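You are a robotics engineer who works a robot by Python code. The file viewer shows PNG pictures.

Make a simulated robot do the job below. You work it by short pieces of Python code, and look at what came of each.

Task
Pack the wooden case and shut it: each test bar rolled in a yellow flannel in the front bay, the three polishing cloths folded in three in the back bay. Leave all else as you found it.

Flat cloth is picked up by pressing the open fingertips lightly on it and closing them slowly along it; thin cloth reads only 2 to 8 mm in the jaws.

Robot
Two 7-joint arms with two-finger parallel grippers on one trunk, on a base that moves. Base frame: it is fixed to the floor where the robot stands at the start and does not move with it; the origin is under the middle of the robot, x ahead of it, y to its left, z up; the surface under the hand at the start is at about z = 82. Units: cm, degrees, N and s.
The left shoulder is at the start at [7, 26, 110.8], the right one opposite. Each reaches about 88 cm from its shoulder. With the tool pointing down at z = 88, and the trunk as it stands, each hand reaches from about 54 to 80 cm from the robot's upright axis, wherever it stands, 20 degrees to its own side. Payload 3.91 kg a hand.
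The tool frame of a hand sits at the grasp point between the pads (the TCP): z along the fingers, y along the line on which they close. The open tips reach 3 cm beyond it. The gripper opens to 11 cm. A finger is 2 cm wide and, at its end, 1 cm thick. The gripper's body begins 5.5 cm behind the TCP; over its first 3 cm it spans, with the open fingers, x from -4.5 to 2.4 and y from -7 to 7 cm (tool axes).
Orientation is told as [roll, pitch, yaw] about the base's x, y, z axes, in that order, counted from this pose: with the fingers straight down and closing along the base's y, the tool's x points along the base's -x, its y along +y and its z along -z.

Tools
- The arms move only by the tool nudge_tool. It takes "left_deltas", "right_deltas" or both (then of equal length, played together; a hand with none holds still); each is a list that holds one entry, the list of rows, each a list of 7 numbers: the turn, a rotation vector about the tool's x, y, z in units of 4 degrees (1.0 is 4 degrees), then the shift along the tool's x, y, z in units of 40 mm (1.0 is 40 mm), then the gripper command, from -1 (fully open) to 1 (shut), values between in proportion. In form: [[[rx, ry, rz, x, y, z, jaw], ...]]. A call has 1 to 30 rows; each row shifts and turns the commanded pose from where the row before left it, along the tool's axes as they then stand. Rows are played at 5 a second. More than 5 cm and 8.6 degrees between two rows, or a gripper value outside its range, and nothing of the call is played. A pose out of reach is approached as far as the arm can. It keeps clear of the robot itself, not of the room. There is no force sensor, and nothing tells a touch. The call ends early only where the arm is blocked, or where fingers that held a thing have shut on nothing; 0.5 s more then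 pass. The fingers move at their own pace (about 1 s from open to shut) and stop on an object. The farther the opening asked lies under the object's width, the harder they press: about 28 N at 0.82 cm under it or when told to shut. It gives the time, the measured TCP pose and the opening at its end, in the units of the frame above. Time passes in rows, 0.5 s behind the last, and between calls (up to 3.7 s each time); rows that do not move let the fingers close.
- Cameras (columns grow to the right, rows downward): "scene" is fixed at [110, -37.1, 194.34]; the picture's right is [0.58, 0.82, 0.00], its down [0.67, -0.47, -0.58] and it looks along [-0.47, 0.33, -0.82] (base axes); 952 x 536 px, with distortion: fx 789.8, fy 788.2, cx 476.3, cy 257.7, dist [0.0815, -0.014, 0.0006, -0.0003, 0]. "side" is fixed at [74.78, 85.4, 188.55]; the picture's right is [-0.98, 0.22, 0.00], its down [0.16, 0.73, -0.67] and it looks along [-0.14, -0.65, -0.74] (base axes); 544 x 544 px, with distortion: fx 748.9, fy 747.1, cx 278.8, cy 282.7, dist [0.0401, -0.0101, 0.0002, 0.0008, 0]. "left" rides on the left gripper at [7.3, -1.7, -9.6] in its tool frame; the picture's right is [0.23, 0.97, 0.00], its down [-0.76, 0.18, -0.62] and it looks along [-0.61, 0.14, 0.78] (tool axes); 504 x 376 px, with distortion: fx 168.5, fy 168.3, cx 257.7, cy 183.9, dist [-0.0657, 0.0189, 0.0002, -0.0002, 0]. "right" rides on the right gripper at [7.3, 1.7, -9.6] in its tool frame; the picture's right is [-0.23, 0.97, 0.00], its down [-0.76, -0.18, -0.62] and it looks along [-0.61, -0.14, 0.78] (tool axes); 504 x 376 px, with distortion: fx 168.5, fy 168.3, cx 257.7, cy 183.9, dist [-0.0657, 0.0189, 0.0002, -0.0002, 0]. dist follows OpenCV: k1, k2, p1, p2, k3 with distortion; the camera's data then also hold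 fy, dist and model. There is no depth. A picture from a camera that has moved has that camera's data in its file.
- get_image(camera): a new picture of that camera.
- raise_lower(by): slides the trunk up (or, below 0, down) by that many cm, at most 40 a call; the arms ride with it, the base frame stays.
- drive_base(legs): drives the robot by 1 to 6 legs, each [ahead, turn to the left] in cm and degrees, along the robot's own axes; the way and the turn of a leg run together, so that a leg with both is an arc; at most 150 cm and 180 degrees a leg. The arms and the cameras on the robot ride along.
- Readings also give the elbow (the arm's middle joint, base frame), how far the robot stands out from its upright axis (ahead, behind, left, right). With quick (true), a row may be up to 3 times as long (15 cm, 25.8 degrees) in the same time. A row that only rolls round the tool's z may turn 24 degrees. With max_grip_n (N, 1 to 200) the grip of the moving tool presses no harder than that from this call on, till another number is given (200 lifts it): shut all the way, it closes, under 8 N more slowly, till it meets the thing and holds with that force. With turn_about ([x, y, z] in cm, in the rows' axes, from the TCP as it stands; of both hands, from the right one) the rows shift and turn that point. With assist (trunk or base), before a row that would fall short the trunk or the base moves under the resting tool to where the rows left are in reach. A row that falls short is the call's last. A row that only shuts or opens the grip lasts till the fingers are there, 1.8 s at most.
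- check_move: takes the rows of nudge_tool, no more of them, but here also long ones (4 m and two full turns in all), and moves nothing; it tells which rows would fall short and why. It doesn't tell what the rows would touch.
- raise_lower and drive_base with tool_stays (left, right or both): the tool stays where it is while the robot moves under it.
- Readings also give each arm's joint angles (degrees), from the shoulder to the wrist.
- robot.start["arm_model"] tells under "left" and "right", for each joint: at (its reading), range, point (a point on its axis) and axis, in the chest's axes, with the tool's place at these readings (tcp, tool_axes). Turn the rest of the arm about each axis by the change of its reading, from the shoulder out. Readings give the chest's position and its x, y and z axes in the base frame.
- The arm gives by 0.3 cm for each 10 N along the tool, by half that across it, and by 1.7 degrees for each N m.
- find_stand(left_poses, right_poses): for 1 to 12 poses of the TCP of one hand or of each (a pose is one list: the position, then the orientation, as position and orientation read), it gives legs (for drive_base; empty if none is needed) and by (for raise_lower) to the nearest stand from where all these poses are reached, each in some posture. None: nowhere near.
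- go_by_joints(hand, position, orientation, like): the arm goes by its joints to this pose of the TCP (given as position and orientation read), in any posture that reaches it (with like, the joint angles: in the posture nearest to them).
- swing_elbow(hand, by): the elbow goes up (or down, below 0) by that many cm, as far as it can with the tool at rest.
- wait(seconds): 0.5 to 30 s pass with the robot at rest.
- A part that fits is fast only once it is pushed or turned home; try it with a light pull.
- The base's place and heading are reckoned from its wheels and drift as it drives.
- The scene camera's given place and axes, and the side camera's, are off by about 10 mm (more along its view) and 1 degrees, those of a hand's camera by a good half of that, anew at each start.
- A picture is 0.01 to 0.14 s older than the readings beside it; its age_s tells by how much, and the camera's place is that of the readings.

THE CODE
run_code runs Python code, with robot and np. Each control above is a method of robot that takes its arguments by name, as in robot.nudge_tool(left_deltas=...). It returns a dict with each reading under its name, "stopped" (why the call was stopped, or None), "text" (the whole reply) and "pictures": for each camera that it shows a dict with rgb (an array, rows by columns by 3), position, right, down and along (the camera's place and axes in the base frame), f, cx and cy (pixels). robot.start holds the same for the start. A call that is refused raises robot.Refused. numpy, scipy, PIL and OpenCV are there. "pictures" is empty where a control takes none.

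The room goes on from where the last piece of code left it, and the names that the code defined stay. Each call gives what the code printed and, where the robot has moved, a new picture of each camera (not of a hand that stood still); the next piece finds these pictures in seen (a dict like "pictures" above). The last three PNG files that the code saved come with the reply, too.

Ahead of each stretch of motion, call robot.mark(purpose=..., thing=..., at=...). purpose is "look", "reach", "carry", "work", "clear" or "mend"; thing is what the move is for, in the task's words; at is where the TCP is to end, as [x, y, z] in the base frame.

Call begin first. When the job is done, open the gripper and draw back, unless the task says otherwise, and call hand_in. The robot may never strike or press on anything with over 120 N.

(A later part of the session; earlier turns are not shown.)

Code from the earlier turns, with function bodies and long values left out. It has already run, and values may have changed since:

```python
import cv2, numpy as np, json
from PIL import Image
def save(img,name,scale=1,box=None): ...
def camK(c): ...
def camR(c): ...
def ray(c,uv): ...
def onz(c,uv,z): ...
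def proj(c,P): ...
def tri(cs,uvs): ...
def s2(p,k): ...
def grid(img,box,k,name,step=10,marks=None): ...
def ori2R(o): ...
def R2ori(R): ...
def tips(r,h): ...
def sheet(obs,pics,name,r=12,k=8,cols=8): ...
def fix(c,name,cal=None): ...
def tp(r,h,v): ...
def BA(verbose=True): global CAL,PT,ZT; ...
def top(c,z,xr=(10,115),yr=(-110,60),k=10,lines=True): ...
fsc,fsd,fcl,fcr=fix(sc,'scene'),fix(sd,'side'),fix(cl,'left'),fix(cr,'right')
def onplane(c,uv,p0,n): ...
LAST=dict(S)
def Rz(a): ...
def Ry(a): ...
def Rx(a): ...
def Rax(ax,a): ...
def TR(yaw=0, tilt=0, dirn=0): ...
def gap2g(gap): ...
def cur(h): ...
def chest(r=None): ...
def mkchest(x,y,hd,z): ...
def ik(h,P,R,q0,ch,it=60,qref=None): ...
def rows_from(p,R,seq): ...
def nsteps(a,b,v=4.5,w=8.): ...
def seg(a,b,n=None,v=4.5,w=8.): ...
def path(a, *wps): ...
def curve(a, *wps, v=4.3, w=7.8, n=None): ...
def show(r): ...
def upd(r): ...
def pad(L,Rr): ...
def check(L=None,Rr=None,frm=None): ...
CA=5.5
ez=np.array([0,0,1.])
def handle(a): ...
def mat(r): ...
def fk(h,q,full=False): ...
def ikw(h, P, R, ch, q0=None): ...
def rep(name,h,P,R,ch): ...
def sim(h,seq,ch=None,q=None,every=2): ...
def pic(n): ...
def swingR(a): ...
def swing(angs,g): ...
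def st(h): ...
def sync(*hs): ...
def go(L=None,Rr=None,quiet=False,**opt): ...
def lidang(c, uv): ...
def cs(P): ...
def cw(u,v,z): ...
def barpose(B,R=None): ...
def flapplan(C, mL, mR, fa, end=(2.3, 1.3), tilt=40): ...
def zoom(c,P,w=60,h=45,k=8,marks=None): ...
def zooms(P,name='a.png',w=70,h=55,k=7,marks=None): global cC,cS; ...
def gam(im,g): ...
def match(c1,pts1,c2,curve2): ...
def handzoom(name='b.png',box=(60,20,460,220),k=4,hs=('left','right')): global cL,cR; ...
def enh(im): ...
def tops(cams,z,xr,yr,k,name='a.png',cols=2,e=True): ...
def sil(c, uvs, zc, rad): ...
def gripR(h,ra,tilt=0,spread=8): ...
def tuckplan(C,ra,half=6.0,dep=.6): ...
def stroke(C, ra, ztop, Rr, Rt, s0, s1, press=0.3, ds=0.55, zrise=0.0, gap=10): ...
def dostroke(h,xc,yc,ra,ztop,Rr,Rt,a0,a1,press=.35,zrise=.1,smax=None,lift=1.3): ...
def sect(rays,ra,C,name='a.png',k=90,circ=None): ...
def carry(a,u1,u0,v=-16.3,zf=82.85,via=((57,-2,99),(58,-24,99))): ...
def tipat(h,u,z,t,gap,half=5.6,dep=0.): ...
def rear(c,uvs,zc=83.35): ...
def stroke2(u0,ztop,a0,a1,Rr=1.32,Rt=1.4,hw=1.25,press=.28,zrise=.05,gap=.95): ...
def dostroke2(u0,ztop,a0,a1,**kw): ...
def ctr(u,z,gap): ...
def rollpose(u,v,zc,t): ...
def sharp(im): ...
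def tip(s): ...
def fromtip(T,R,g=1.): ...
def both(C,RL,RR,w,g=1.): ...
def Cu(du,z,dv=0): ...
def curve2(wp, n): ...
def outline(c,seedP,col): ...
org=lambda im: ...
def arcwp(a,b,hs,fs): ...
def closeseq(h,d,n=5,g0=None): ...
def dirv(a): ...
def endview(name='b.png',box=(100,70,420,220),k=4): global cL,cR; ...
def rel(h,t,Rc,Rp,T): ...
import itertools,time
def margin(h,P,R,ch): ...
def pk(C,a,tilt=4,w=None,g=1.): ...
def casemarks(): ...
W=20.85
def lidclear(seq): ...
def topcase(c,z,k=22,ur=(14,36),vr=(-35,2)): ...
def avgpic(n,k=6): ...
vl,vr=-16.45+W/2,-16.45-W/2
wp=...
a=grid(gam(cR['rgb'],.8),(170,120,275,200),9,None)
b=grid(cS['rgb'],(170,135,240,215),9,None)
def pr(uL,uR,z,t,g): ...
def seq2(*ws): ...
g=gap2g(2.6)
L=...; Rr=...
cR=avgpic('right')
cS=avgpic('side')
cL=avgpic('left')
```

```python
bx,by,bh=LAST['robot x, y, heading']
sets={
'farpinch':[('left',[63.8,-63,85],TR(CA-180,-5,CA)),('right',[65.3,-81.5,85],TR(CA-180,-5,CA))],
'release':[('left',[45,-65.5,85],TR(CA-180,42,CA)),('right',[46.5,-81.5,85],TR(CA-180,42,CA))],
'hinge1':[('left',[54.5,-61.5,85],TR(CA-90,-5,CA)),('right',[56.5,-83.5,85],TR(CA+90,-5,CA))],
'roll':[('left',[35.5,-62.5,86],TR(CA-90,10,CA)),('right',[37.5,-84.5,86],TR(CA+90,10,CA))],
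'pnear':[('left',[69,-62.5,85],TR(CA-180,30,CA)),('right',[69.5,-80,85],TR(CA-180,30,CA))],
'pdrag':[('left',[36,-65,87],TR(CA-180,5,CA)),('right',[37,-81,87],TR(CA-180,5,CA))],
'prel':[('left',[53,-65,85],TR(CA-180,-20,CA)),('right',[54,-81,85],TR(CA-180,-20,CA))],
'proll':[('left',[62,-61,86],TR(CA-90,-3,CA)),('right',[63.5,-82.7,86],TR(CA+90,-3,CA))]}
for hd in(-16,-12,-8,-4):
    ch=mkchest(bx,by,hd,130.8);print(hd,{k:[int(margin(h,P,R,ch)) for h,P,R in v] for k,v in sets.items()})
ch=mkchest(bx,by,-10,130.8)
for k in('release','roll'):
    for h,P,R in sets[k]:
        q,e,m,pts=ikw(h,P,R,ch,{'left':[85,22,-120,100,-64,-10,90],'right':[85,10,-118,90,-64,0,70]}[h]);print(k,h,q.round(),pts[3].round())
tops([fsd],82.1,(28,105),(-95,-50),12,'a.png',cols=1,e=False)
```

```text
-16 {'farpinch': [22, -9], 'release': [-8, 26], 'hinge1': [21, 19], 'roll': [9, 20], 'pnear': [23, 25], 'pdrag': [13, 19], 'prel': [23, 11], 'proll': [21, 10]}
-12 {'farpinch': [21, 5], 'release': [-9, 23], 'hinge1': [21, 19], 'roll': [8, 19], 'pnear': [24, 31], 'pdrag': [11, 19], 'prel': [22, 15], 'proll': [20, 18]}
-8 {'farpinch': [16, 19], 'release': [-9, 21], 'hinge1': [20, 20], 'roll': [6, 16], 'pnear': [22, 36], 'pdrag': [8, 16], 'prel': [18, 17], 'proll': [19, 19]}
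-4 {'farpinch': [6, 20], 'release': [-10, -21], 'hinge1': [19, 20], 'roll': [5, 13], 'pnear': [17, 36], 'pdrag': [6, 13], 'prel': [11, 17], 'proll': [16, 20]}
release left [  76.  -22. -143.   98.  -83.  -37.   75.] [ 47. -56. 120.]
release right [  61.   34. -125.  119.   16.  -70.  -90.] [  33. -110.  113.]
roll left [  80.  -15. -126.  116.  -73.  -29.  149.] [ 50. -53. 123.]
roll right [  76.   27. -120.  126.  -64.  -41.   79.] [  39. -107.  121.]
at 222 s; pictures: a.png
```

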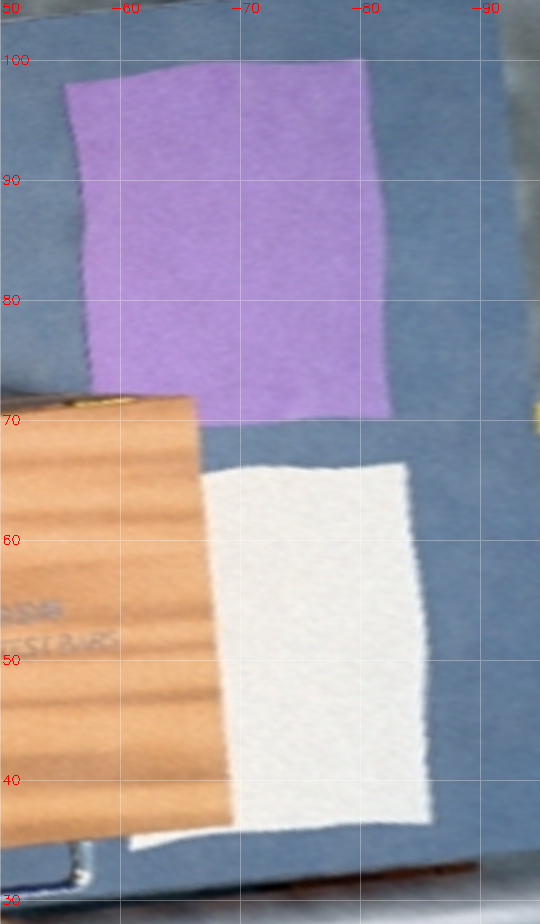

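```python
def rotabout(s,a):
    B=np.array([LAST['robot x, y, heading'][0],LAST['robot x, y, heading'][1],0]);return (B+Rz(a)@(s[0]-B),Rz(a)@s[1],s[2])
g=gap2g(4.2);dturn=-13-LAST['robot x, y, heading'][2]
hL=fromtip([37.5,-64.3,93],TR(185,0,0),g);hR=fromtip([38.5,-83,93],TR(185,0,0),g)
L=curve(st('left'),rotabout(hL,-dturn));Rr=curve(st('right'),rotabout(hR,-dturn),n=len(L))
sim('left',L,every=4);sim('right',Rr,every=4);print(lidclear(L),lidclear(Rr),[round(np.linalg.norm(a[0]-b[0]),1) for a,b in zip(L,Rr)])
r=check(L,Rr)
if 'every row' in r['text']:
    robot.mark(purpose='reach',thing='white polishing cloth',at=[37.3,-83,85])
    r=go(L,Rr,quiet=True)
    r=robot.drive_base(legs=[[0,float(dturn)]]);upd(r);sync();show(r)
    cS=pic('side');cL=pic('left');cR=pic('right');tops([cS,cL,cR],82.15,(28,72),(-92,-52),13,'a.png',cols=3,e=False)
```

```text
1 [ 54.38 -29.79  96.88] err 0.0 m 21 [  96   20 -117   96  -63    0   60] [ 40. -13. 133.]
5 [ 45.35 -39.74  96.44] err 0.0 m 21 [  97   11 -118  115  -63   -6   58] [ 42. -19. 134.]
9 [ 36.33 -49.69  96.  ] err 0.0 m 16 [  96   -7 -116  124  -64  -10   55] [ 45. -31. 133.]
1 [ 57.19 -50.05  96.88] err 0.0 m 20 [  96    2 -116   90  -64    2   84] [ 56. -72. 133.]
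5 [ 51.4  -58.    96.44] err 0.0 m 22 [  97   11 -119  112  -62   -5   42] [ 57. -78. 134.]
9 [ 45.62 -65.95  96.  ] err 0.0 m 14 [  96   19 -121  130  -63  -13   -1] [ 57. -83. 133.]
10.6 9.6 [np.float64(20.4), np.float64(20.1), np.float64(19.8), np.float64(19.5), np.float64(19.2), np.float64(19.0), np.float64(18.9), np.float64(18.8), np.float64(18.7)]
every row is in reach
Traceback (most recent call last):
  File "code108", line 10, in <module>
    r=go(L,Rr,quiet=True)
  File "code16", line 10, in go
    r=robot.nudge_tool(**{h+'_deltas':[v[i:i+m]] for h,v in rows.items()},**opt);upd(r);HIST.append({k:v for k,v in r.items() if k!='pictures'})
Refused: row 1 steps farther than a row can; nothing moved
at 222 s; pictures: scene, side
```

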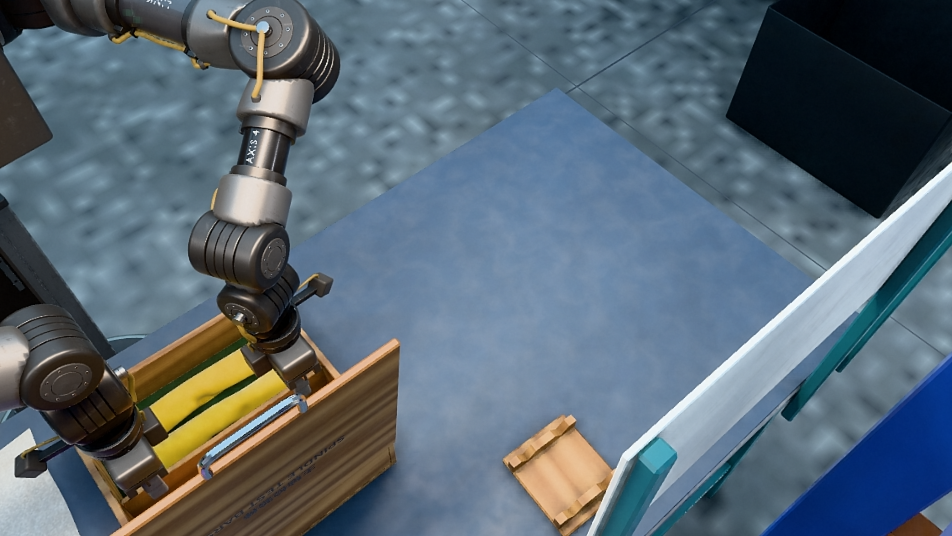

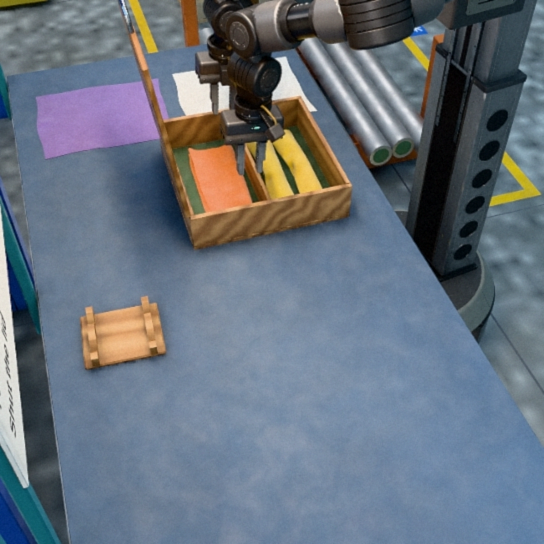

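```python
hR=fromtip([39,-83,93],TR(152,0,0),g)
L=curve(st('left'),rotabout(hL,-dturn),n=11);Rr=curve(st('right'),rotabout(hR,-dturn),n=11)
r=check(L,Rr)
if 'every row' in r['text']:
    r=go(L,Rr,quiet=True)
    r=robot.drive_base(legs=[[0,float(dturn)]]);upd(r);sync();show(r)
    cS=pic('side');cL=pic('left');cR=pic('right');tops([cS,cL,cR],82.15,(28,72),(-92,-52),13,'a.png',cols=3,e=False)
```

```text
every row is in reach
left miss [-0.11 -0.02  0.  ] 0.4 gap 4.24
right miss [-0.05  0.03  0.07] 0.2 gap 4.21
left [37.23, -64.07, 95.96] [-0.1, 0.0, -175.1] gap 4.24 q [94.8, -7.1, -115.3, 123.6, -65.6, -9.8, 55.2] elb [53.4, -50.6, 132.6]
right [38.83, -82.81, 96.01] [0.0, 0.2, 152.2] gap 4.21 q [98.0, 18.0, -123.2, 129.5, -61.0, -12.9, 30.9] elb [41.0, -103.0, 134.3]
t 227.5 base [6.12, -58.91, -12.8] chest [6.26, -58.85, 130.83] stopped None
at 228 s; pictures: scene, right, left, side, a.png
```

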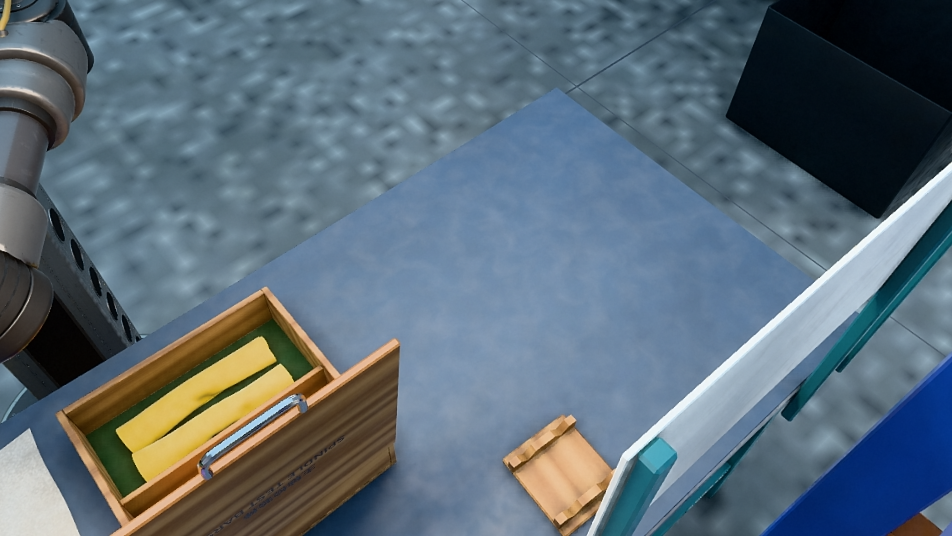

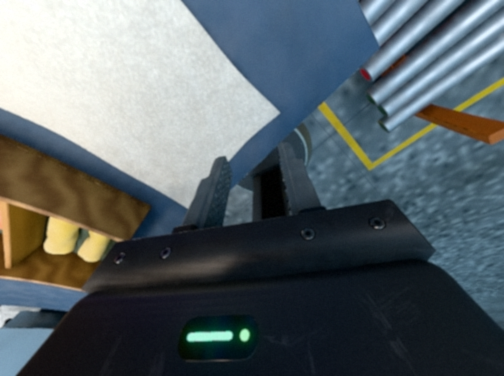

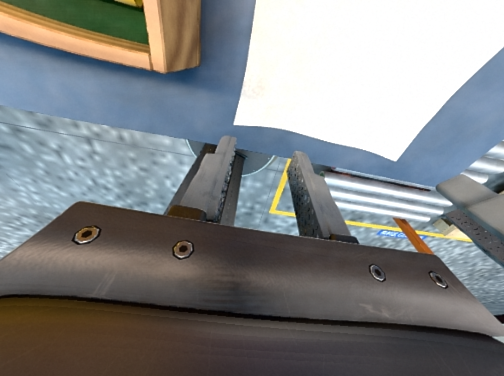

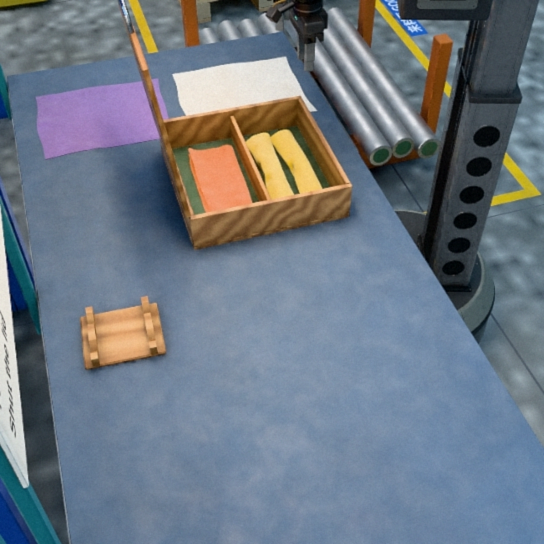

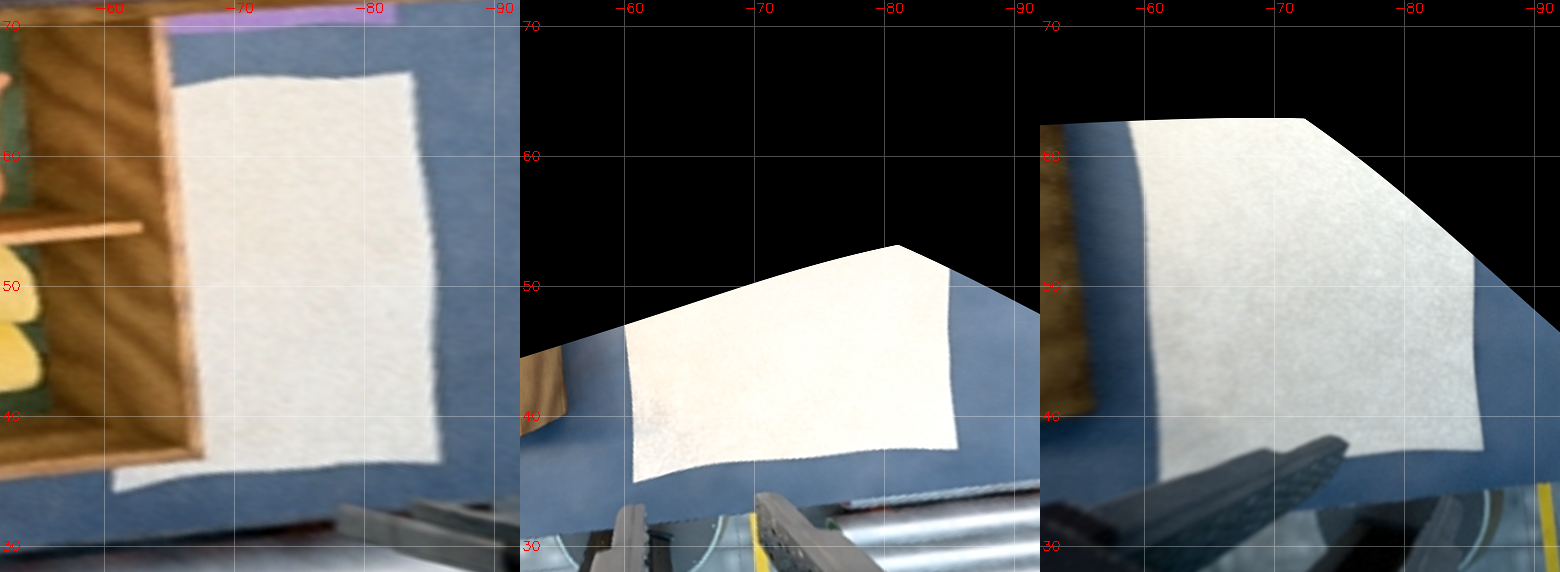

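```python
pL=np.array([36.6,-64.1,84.85]);pR=np.array([38.3,-82.75,84.95]);RLw=TR(188);RRw=TR(183)
L=path(st('left'),(pL+[0,0,2],RLw,g,4),(pL+[0,0,.45],None,None,1),(pL,None,None,1))
Rr=path(st('right'),(pR+[0,0,2],RRw,g,4),(pR+[0,0,.45],None,None,1),(pR,None,None,1))
r=check(L,Rr)
if 'every row' in r['text']:
    r=go(L,Rr);endview(box=(140,60,380,210),k=5)
```

```text
every row is in reach
left [36.54, -64.18, 85.14] [0.0, 0.2, -172.0] gap 4.24 q [80.3, -8.1, -124.5, 111.0, -61.9, -20.5, 47.8] elb [52.4, -50.8, 122.8]
right [38.27, -82.84, 85.19] [0.3, 0.1, -176.9] gap 4.19 q [82.1, 17.9, -125.9, 116.8, -58.0, -23.2, -11.2] elb [40.5, -102.9, 123.9]
t 229.2 base [6.13, -58.91, -12.8] chest [6.12, -58.93, 130.74] stopped None
left miss [-0.06 -0.08  0.29] 0.2 gap 4.24
right miss [-0.03 -0.09  0.24] 0.3 gap 4.19
at 229 s; pictures: scene, right, left, side, b.png
```

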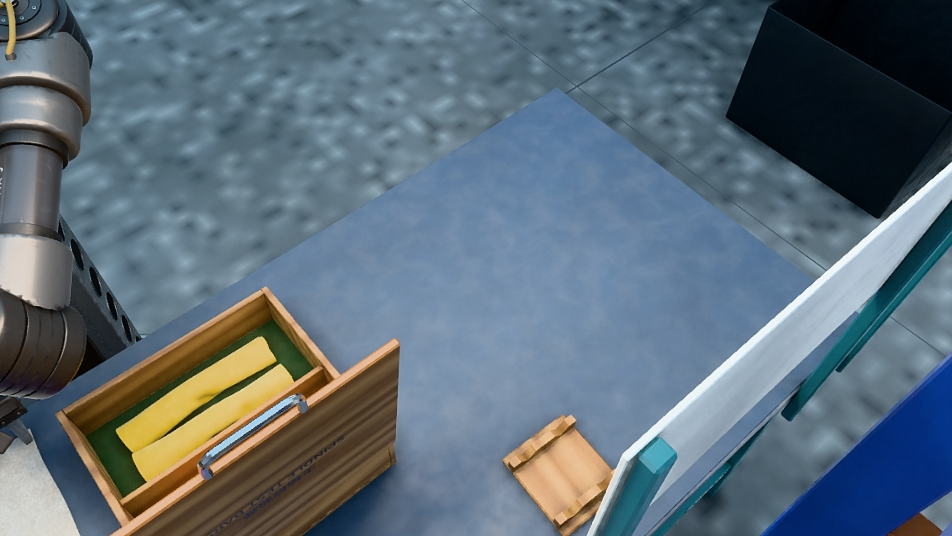

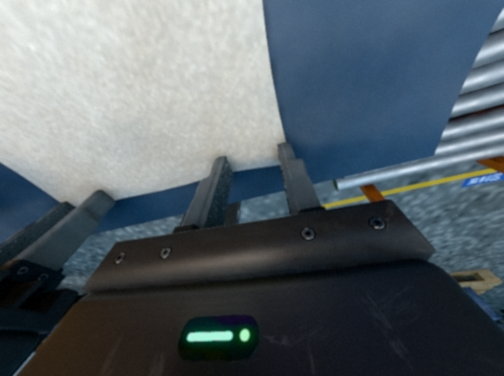

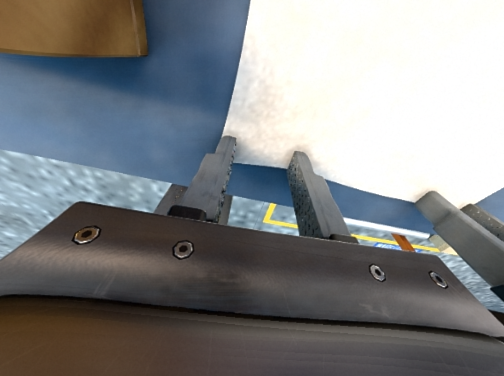

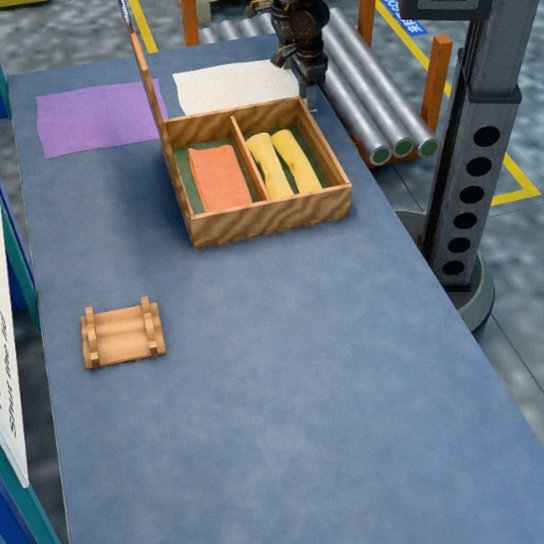

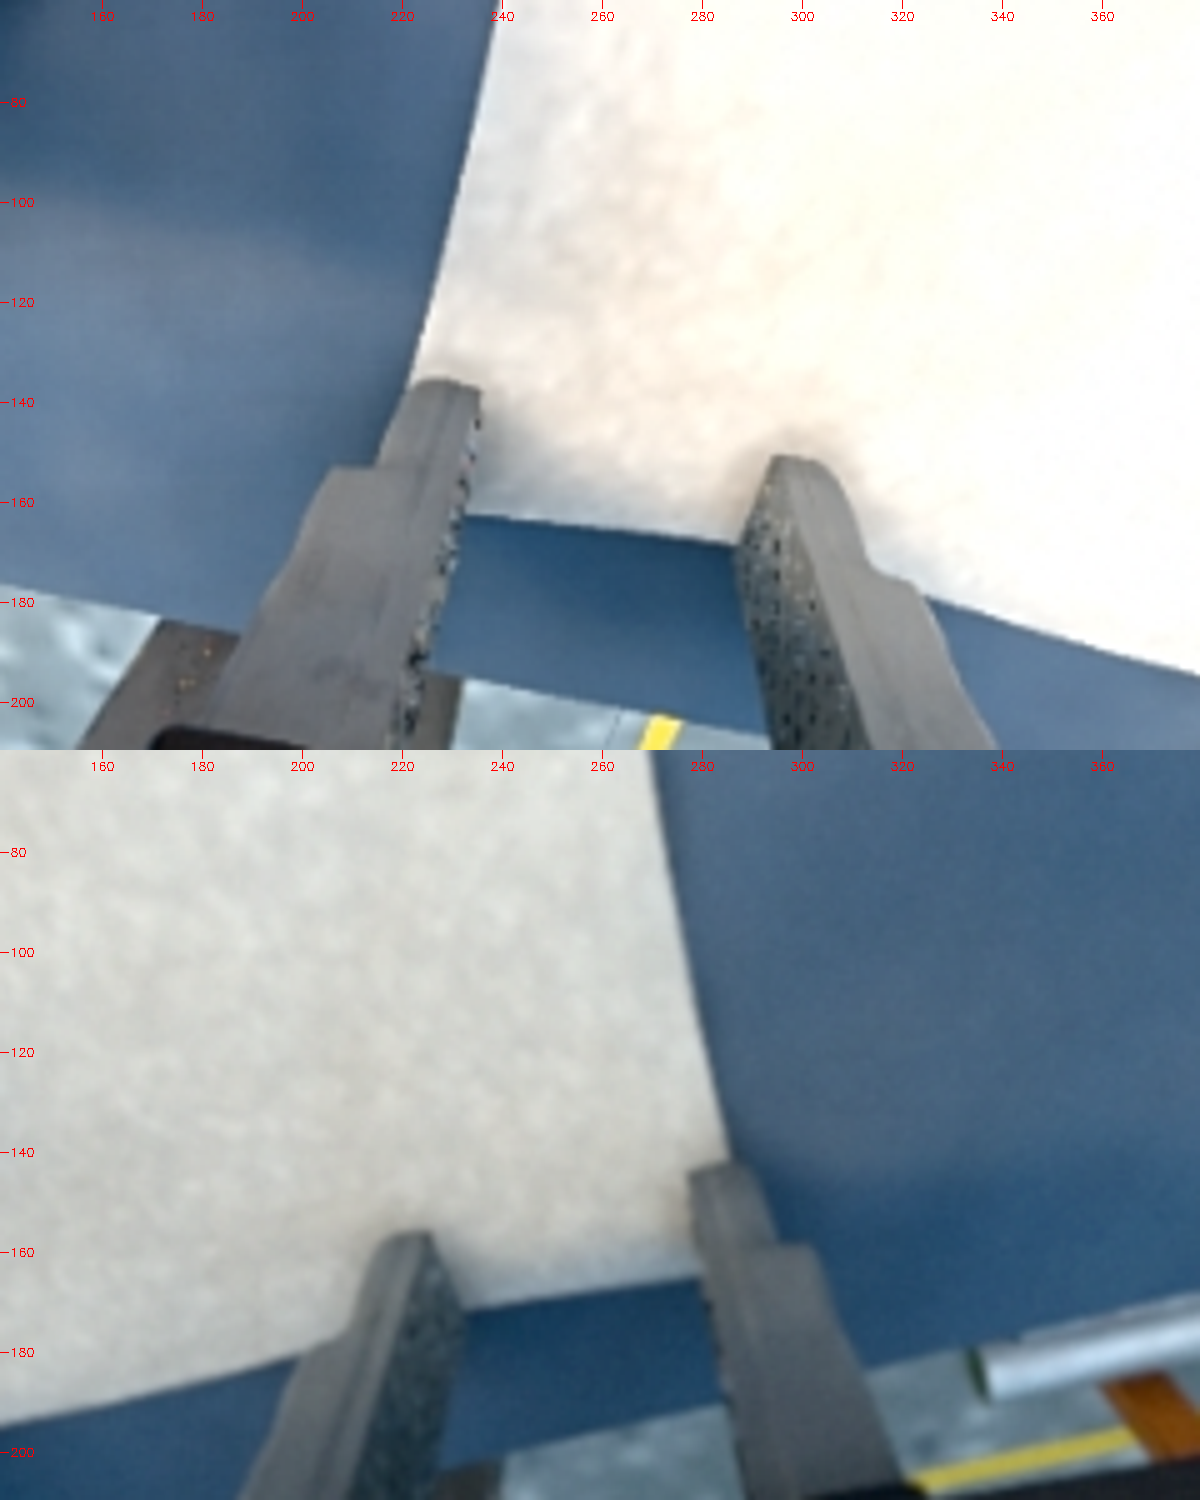

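```python
r=go(closeseq('left',-dirv(97)*1.25,7),closeseq('right',dirv(94)*1.25-ez*.03,7),quiet=True);endview(box=(140,60,380,210),k=5)
```

```text
left miss [-0.08 -0.05  0.29] 0.2 gap 0.26
right miss [-0.05  0.11  0.27] 0.5 gap 0.26
at 231 s; pictures: scene, right, left, side, b.png
```

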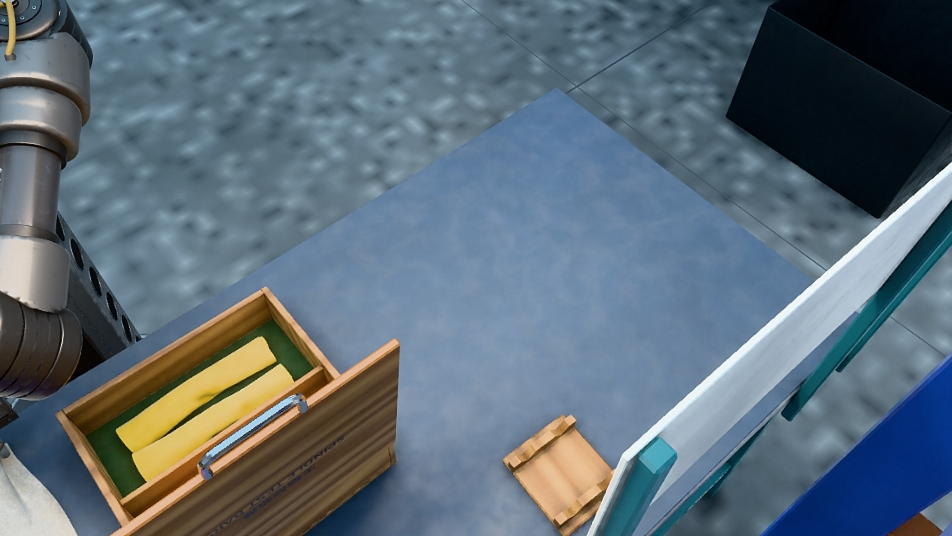

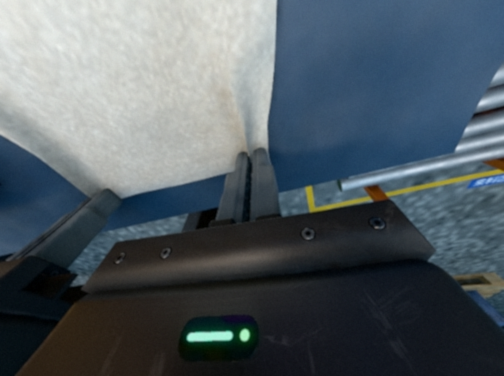

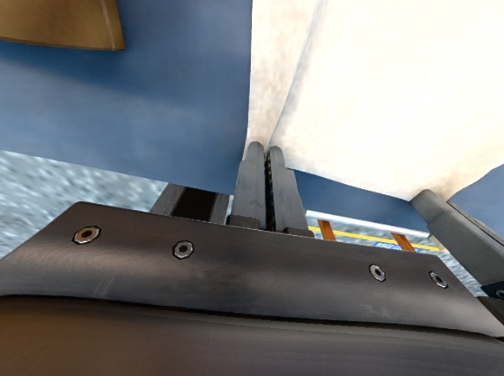

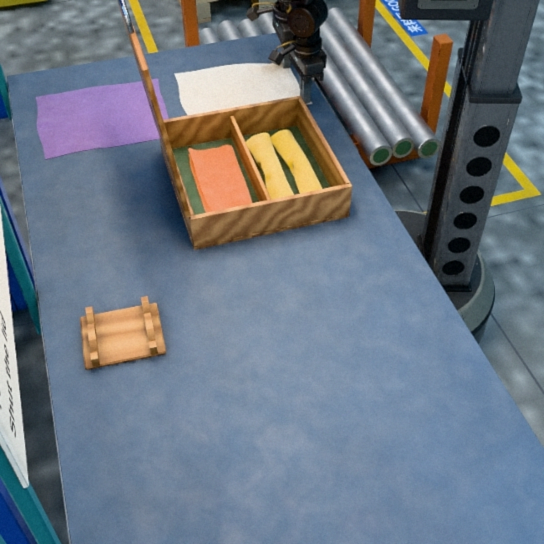

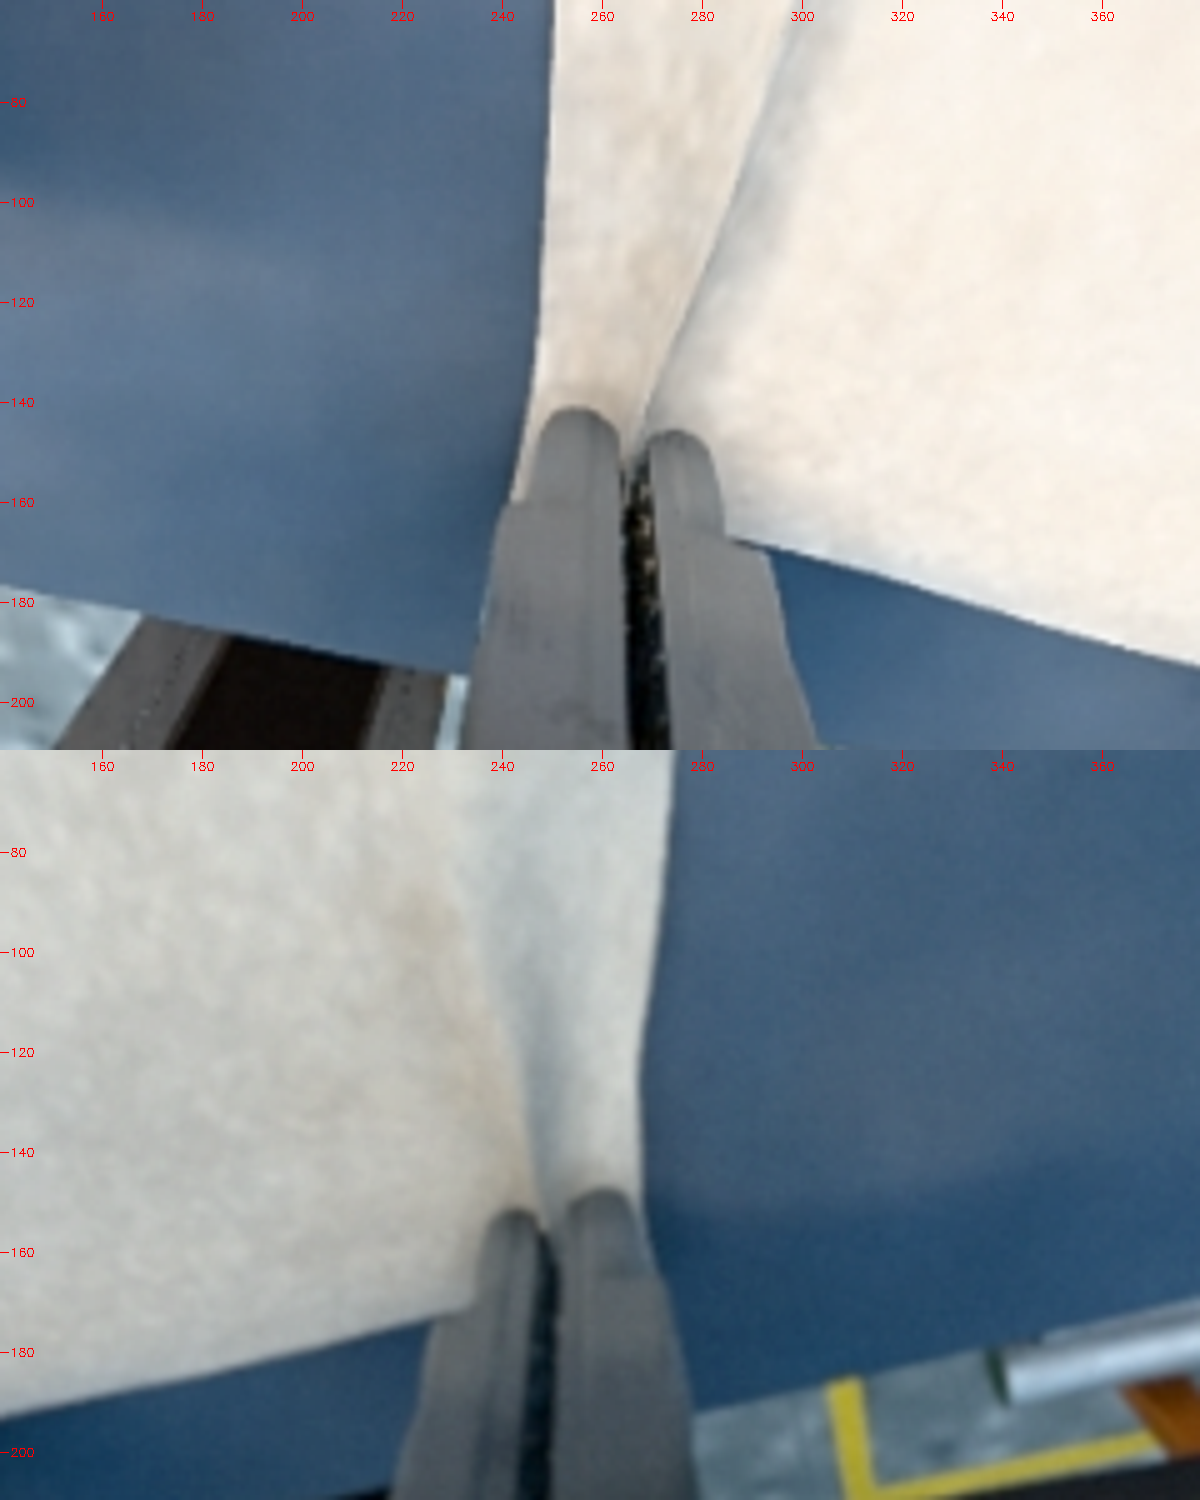

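```python
aw=4.6;u=dirv(aw);v=dirv(aw+90)
tl,tr=tip(st('left')),tip(st('right'));fs=[.03,.2,.47,.75,.93,1];hs=[2.2,4.9,6.3,5.3,3.0,1.5]
wl=arcwp(tl,tl+u*15.6,hs,fs);wr=arcwp(tr,tr+u*15.6,hs,fs)
wp=[(fromtip(a,TR(188-3.4*f,-23*f,aw)),fromtip(b,TR(183+1.6*f,-23*f,aw))) for a,b,f in zip(wl,wr,fs)]
L,Rr=curve2(wp,11)
sim('left',L,every=5);sim('right',Rr,every=5);print(lidclear(L))
r=check(L,Rr)
def look3(xr=(30,72),yr=(-92,-52),z=82.4,k=13):
    global cS,cL,cR
    cS=pic('side');cL=pic('left');cR=pic('right');tops([cS,cL,cR],z,xr,yr,k,'a.png',cols=3,e=False)
if 'every row' in r['text']:
    robot.mark(purpose='work',thing='white polishing cloth',at=[float(x) for x in Rr[-1][0]])
    r=go(L,Rr,quiet=True);look3();grid(cS['rgb'],(160,20,330,130),8,'b.png')
```

```text
1 [ 37.1  -65.31  86.74] err 0.0 m 16 [  80   -7 -120  110  -66  -18   46] [ 53. -50. 123.]
6 [ 45.26 -64.66  91.21] err 0.0 m 23 [  87    4 -115  101  -61    3   25] [ 55. -44. 127.]
11 [ 53.47 -64.    86.26] err 0.0 m 22 [  80    3 -118   69  -62   24   -4] [ 55. -44. 123.]
1 [ 38.56 -81.48  86.75] err 0.0 m 21 [  82   17 -121  117  -63  -21   -9] [  41. -102.  124.]
6 [ 46.72 -80.82  91.21] err 0.0 m 20 [  90   11 -120   97  -64    7  -21] [ 43. -99. 129.]
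11 [ 54.93 -80.16  86.26] err 0.0 m 12 [  81  -10 -135   46  -69   38  -50] [ 44. -86. 123.]
99
every row is in reach
left miss [-0.03 -0.11  0.04] 0.3 gap 0.26
right miss [0.02 0.13 0.09] 0.2 gap 0.26
at 234 s; pictures: scene, right, left, side, a.png, b.png
```

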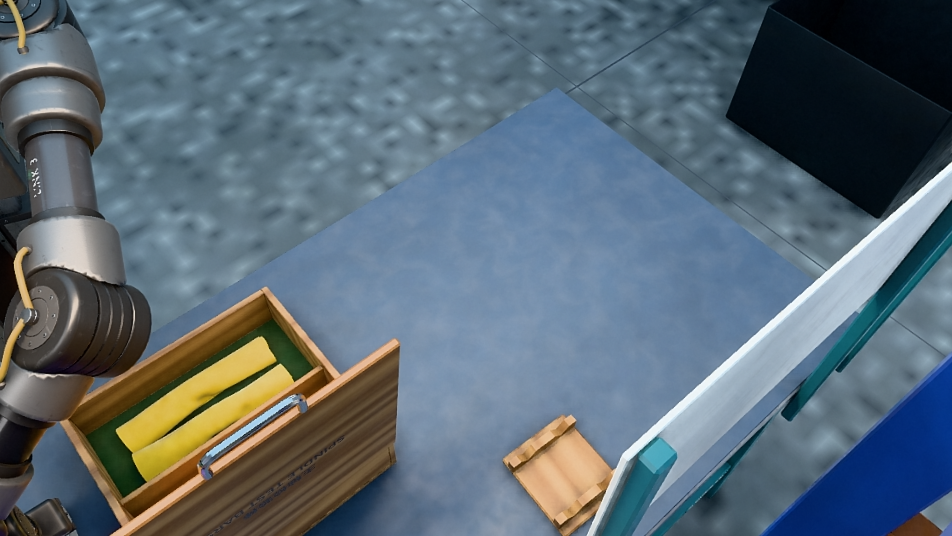

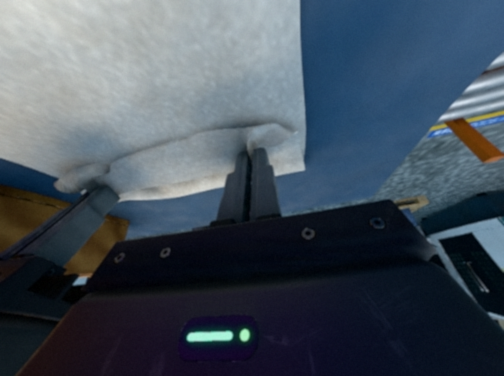

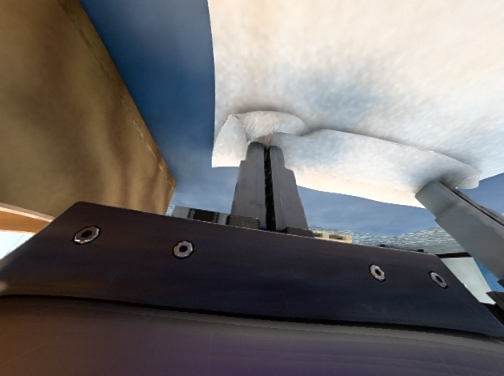

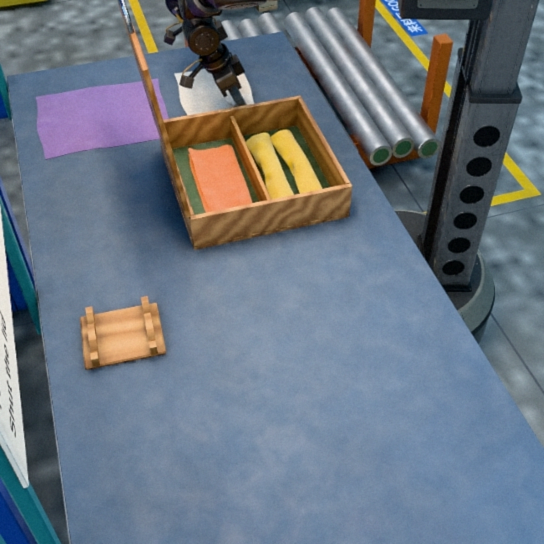

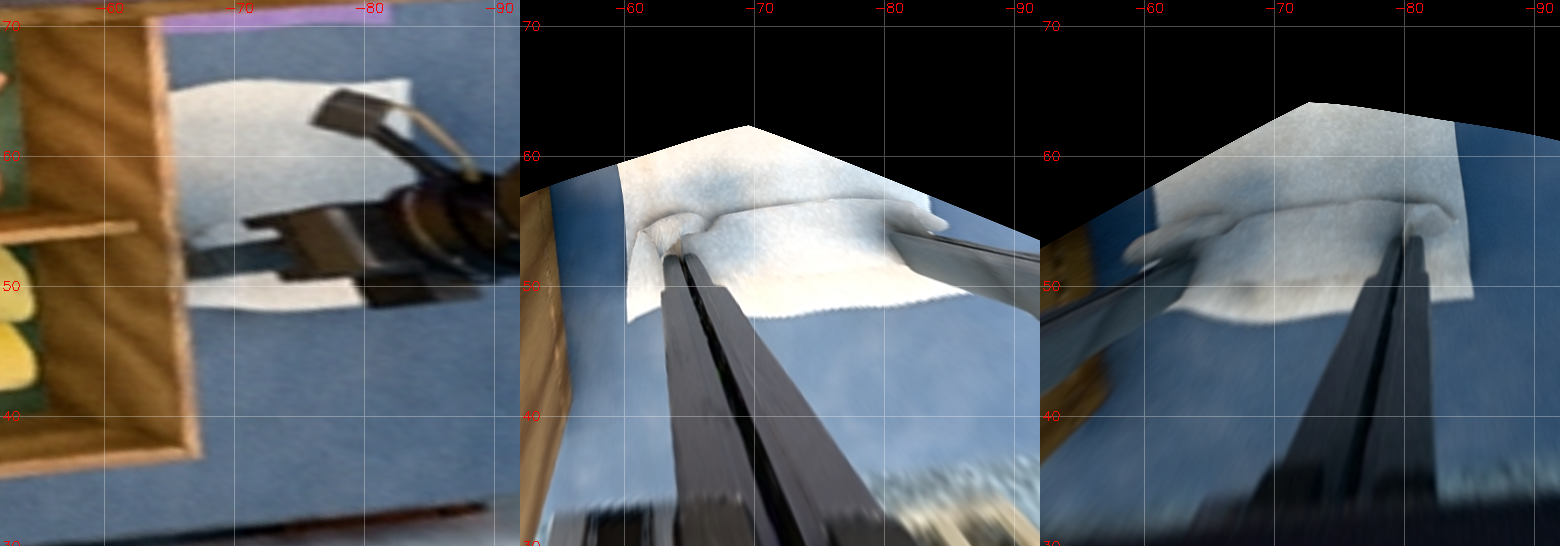

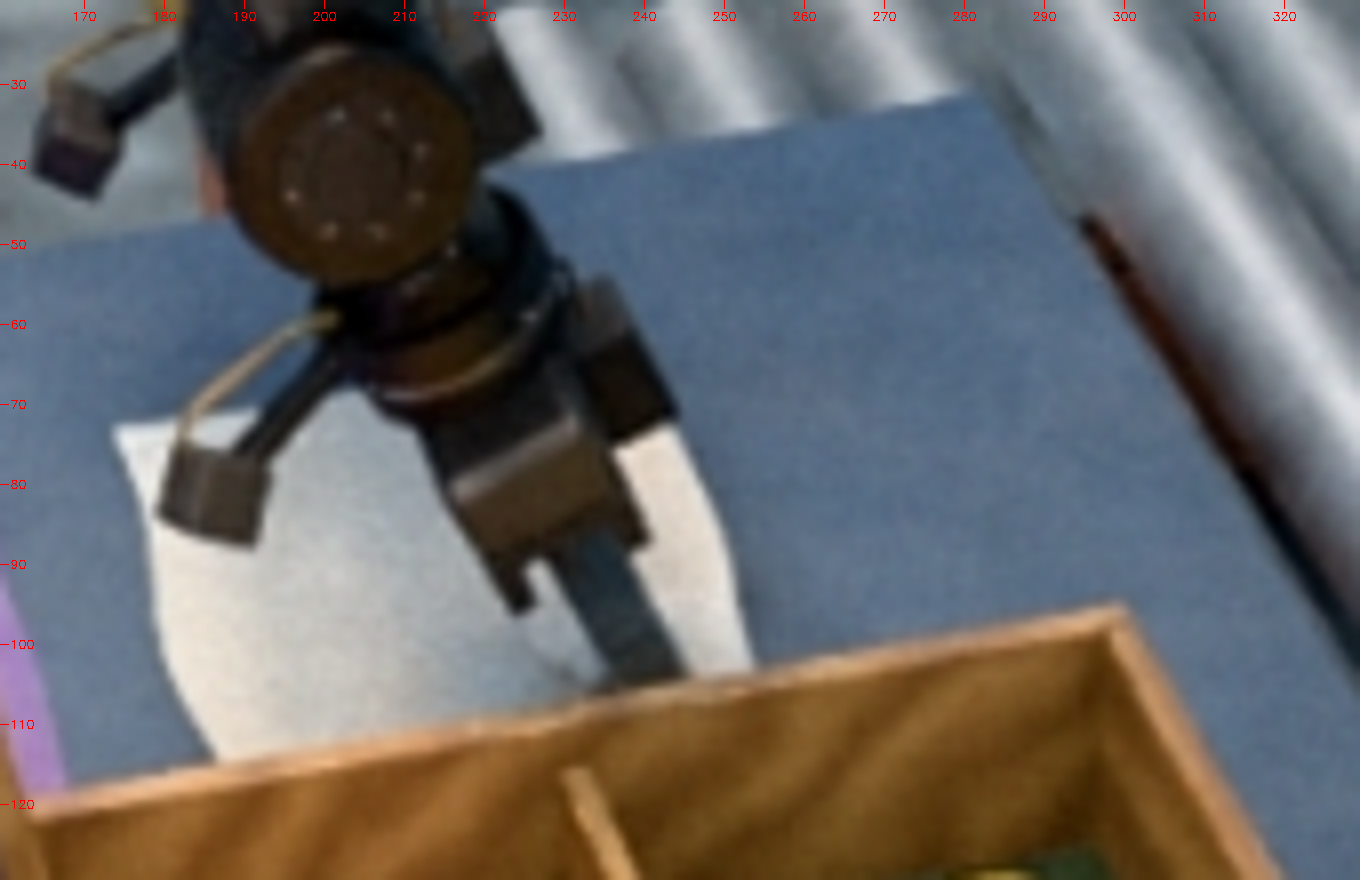

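```python
cL=avgpic('left');cR=avgpic('right');cS=avgpic('side')
def stretch(im,lo=60,hi=255): return np.clip((im.astype(float)-lo)*255/(hi-lo),0,255).astype('u1')
Image.fromarray(np.vstack([grid(stretch(cL['rgb'],110),(195,90,495,220),5,None,step=20),grid(stretch(cR['rgb'],50,200),(35,100,335,220),5,None,step=20)])).save('a.png')
print('hinge ends',onz(cL,[(212,166)],82.7),onz(cR,[(304,169)],82.7))
print('far',onz(cS,[(173.5,72.5),(179,100),(186,114)],82.15))
```

```text
hinge ends [[ 47.88 -60.33  82.7 ]] [[ 49.82 -85.15  82.7 ]]
far [[ 65.94 -84.03  82.15]
 [ 66.02 -71.74  82.15]
 [ 65.07 -65.67  82.15]]
at 234 s; pictures: a.png
```

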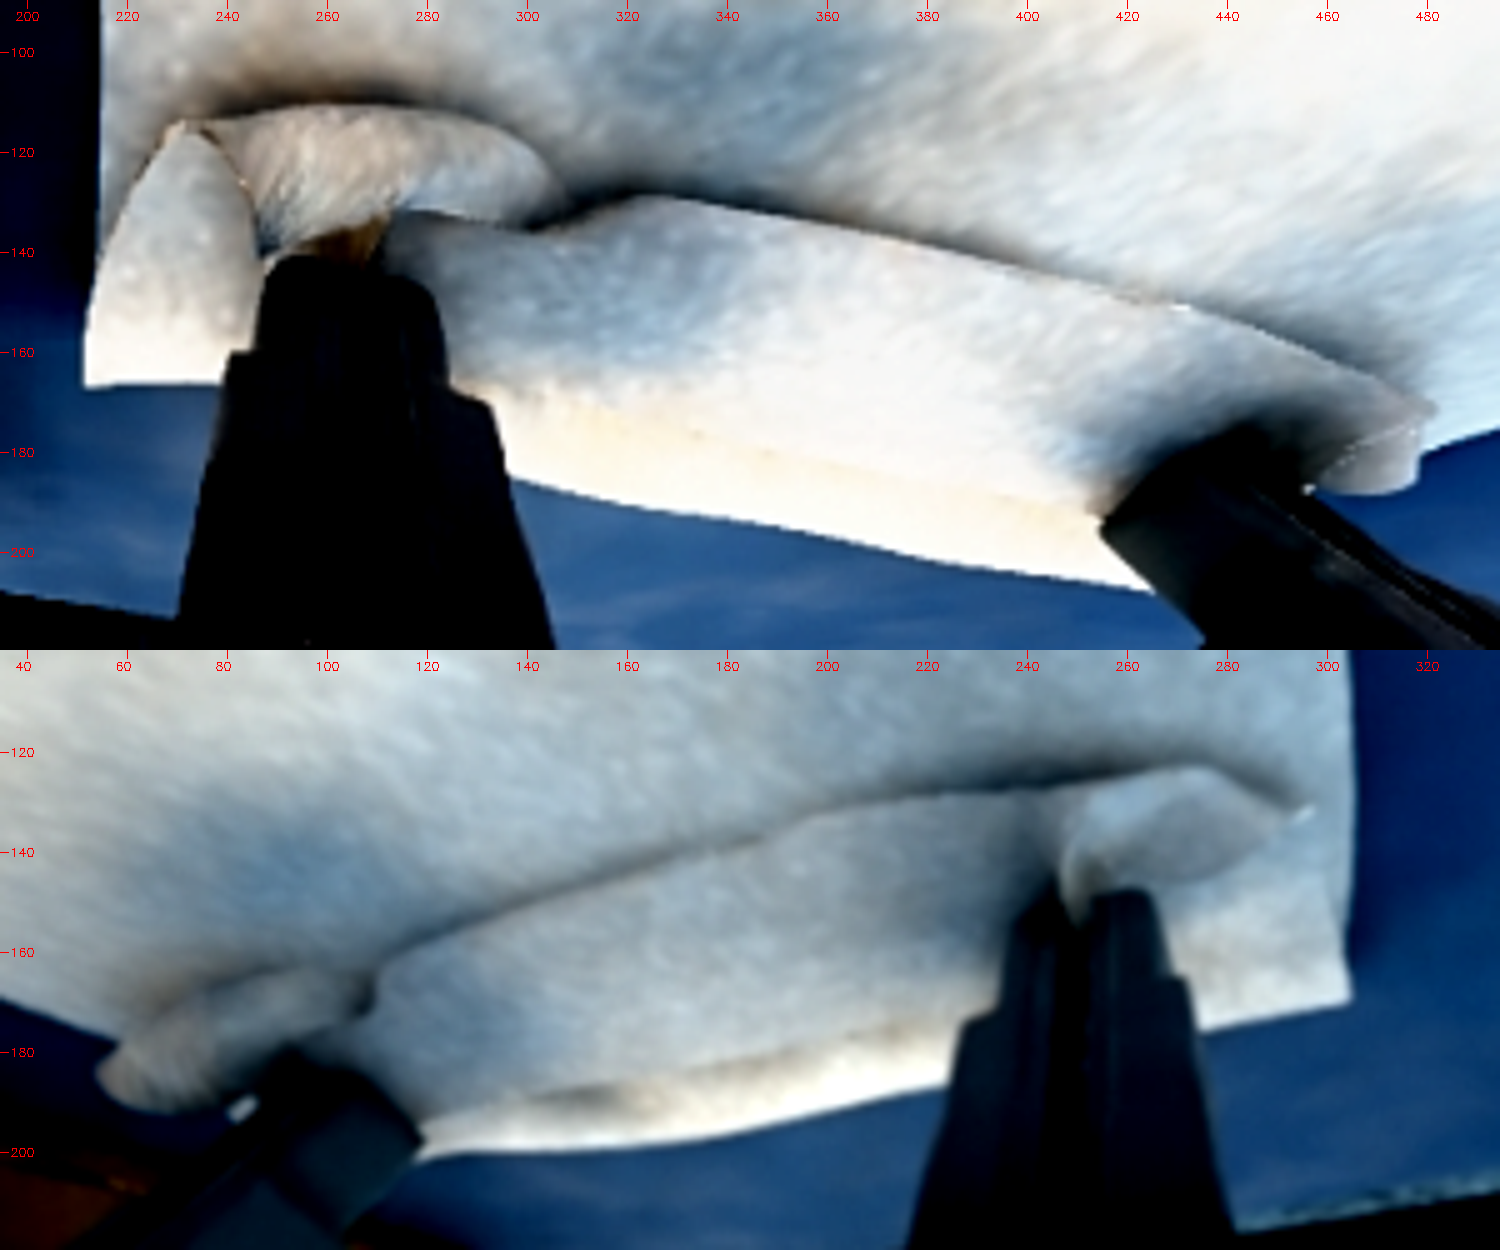

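```python
def strip(way,rel,Lg=1.2,K=12,damp=2.,T2=.7,after=None,ds=.5,snap=None):
    # way: list of (t,u,z,tilt) of the tip centre; s=0 is the held edge
    n=int(26/ds)+1;s=np.arange(n)*ds;x=np.c_[s,0*s];vel=0*x;B=981*Lg**3;dt=2.5e-4;way=np.array(way,float);out=[]
    nh=int(round(1.8/ds))+1;T1=way[-1,0]
    for it in range(int((T1+(T2 if rel else 0))/dt)):
        t=it*dt;held=t<T1
        kk=1+(K-1)*np.clip(1-(s[1:-1]-1.8)/4,0,1)**2*(1 if held else max(0,1-(t-T1)/.05))
        e=np.diff(x,axis=0);l2=(e**2).sum(1);th=np.arctan2(e[:-1,0]*e[1:,1]-e[:-1,1]*e[1:,0],(e[:-1]*e[1:]).sum(1))
        M=B*np.minimum(kk,5)*th/ds;nn=np.c_[-e[:,1],e[:,0]]/l2[:,None];F=0*x
        F[2:]-=M[:,None]*nn[1:];F[1:-1]+=M[:,None]*(nn[1:]+nn[:-1]);F[:-2]-=M[:,None]*nn[:-1]
        vel+=dt*(F/ds-[0,981]-damp*vel);vel[1:-1]+=.02*(vel[2:]+vel[:-2]-2*vel[1:-1]);p=x+dt*vel
        for k in range(3):
            if held:
                uu,zz,tt=[np.interp(t,way[:,0],way[:,i]) for i in(1,2,3)];a=np.radians(tt);p[:nh]=np.array([uu,zz])+(s[:nh,None]-.8)*np.array([np.cos(a),-np.sin(a)])
            for o in(0,1):
                e=p[o+1::2]-p[o:-1:2];l=np.linalg.norm(e,axis=1)[:,None];c=.5*(l-ds)*e/l;p[o:-1:2]+=c;p[o+1::2]-=c
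            pen=np.maximum(-p[:,1],0);p[:,1]+=pen;d=p[:,0]-x[:,0];p[:,0]-=np.sign(d)*np.minimum(abs(d),.8*pen);p[-8:]=np.c_[s[-8:],0*s[-8:]]
        vel=(p-x)/dt;x=p
        if abs(t-T1+dt)<dt/2: out.append(x.copy())
    return out+[x]
def draw(xs,W_=520,H_=200):
    im=np.full((H_,W_,3),255,'u1')
    for u_ in range(0,26,5): cv2.line(im,(u_*20,0),(u_*20,H_),(220,220,220))
    for x,c in zip(xs,[(255,0,0),(0,0,255)]): cv2.polylines(im,[np.int32(np.c_[x[:,0]*20,H_-10-x[:,1]*20])],False,c,2)
    return im
t0=time.time()
w0=[(0,.8,0,0)]+[(.15*(i+1),.8+15.6*f,h,23*f) for i,(f,h) in enumerate(zip(fs,hs))]
ims=[]
for Lg in(1.1,1.6):
    row=[]
    for nm,w in(('now',w0+[(1.1,16.4,1.5,23)]),('low',w0[:4]+[(.6,11.5,4,35),(.75,12.5,1.5,38),(.9,12.5,1.5,38)]),('high',w0[:4]+[(.6,13,6.5,40),(.9,13,6.5,40)])):
        xs=strip(w,True,Lg=Lg);im=draw(xs);cv2.putText(im,f'{nm} Lg{Lg}',(5,20),0,.6,(0,0,0),1);row.append(im)
    ims.append(np.hstack(row))
Image.fromarray(np.vstack(ims)).save('a.png');print(time.time()-t0)
```

```text
7.919933080673218
at 234 s; pictures: a.png
```

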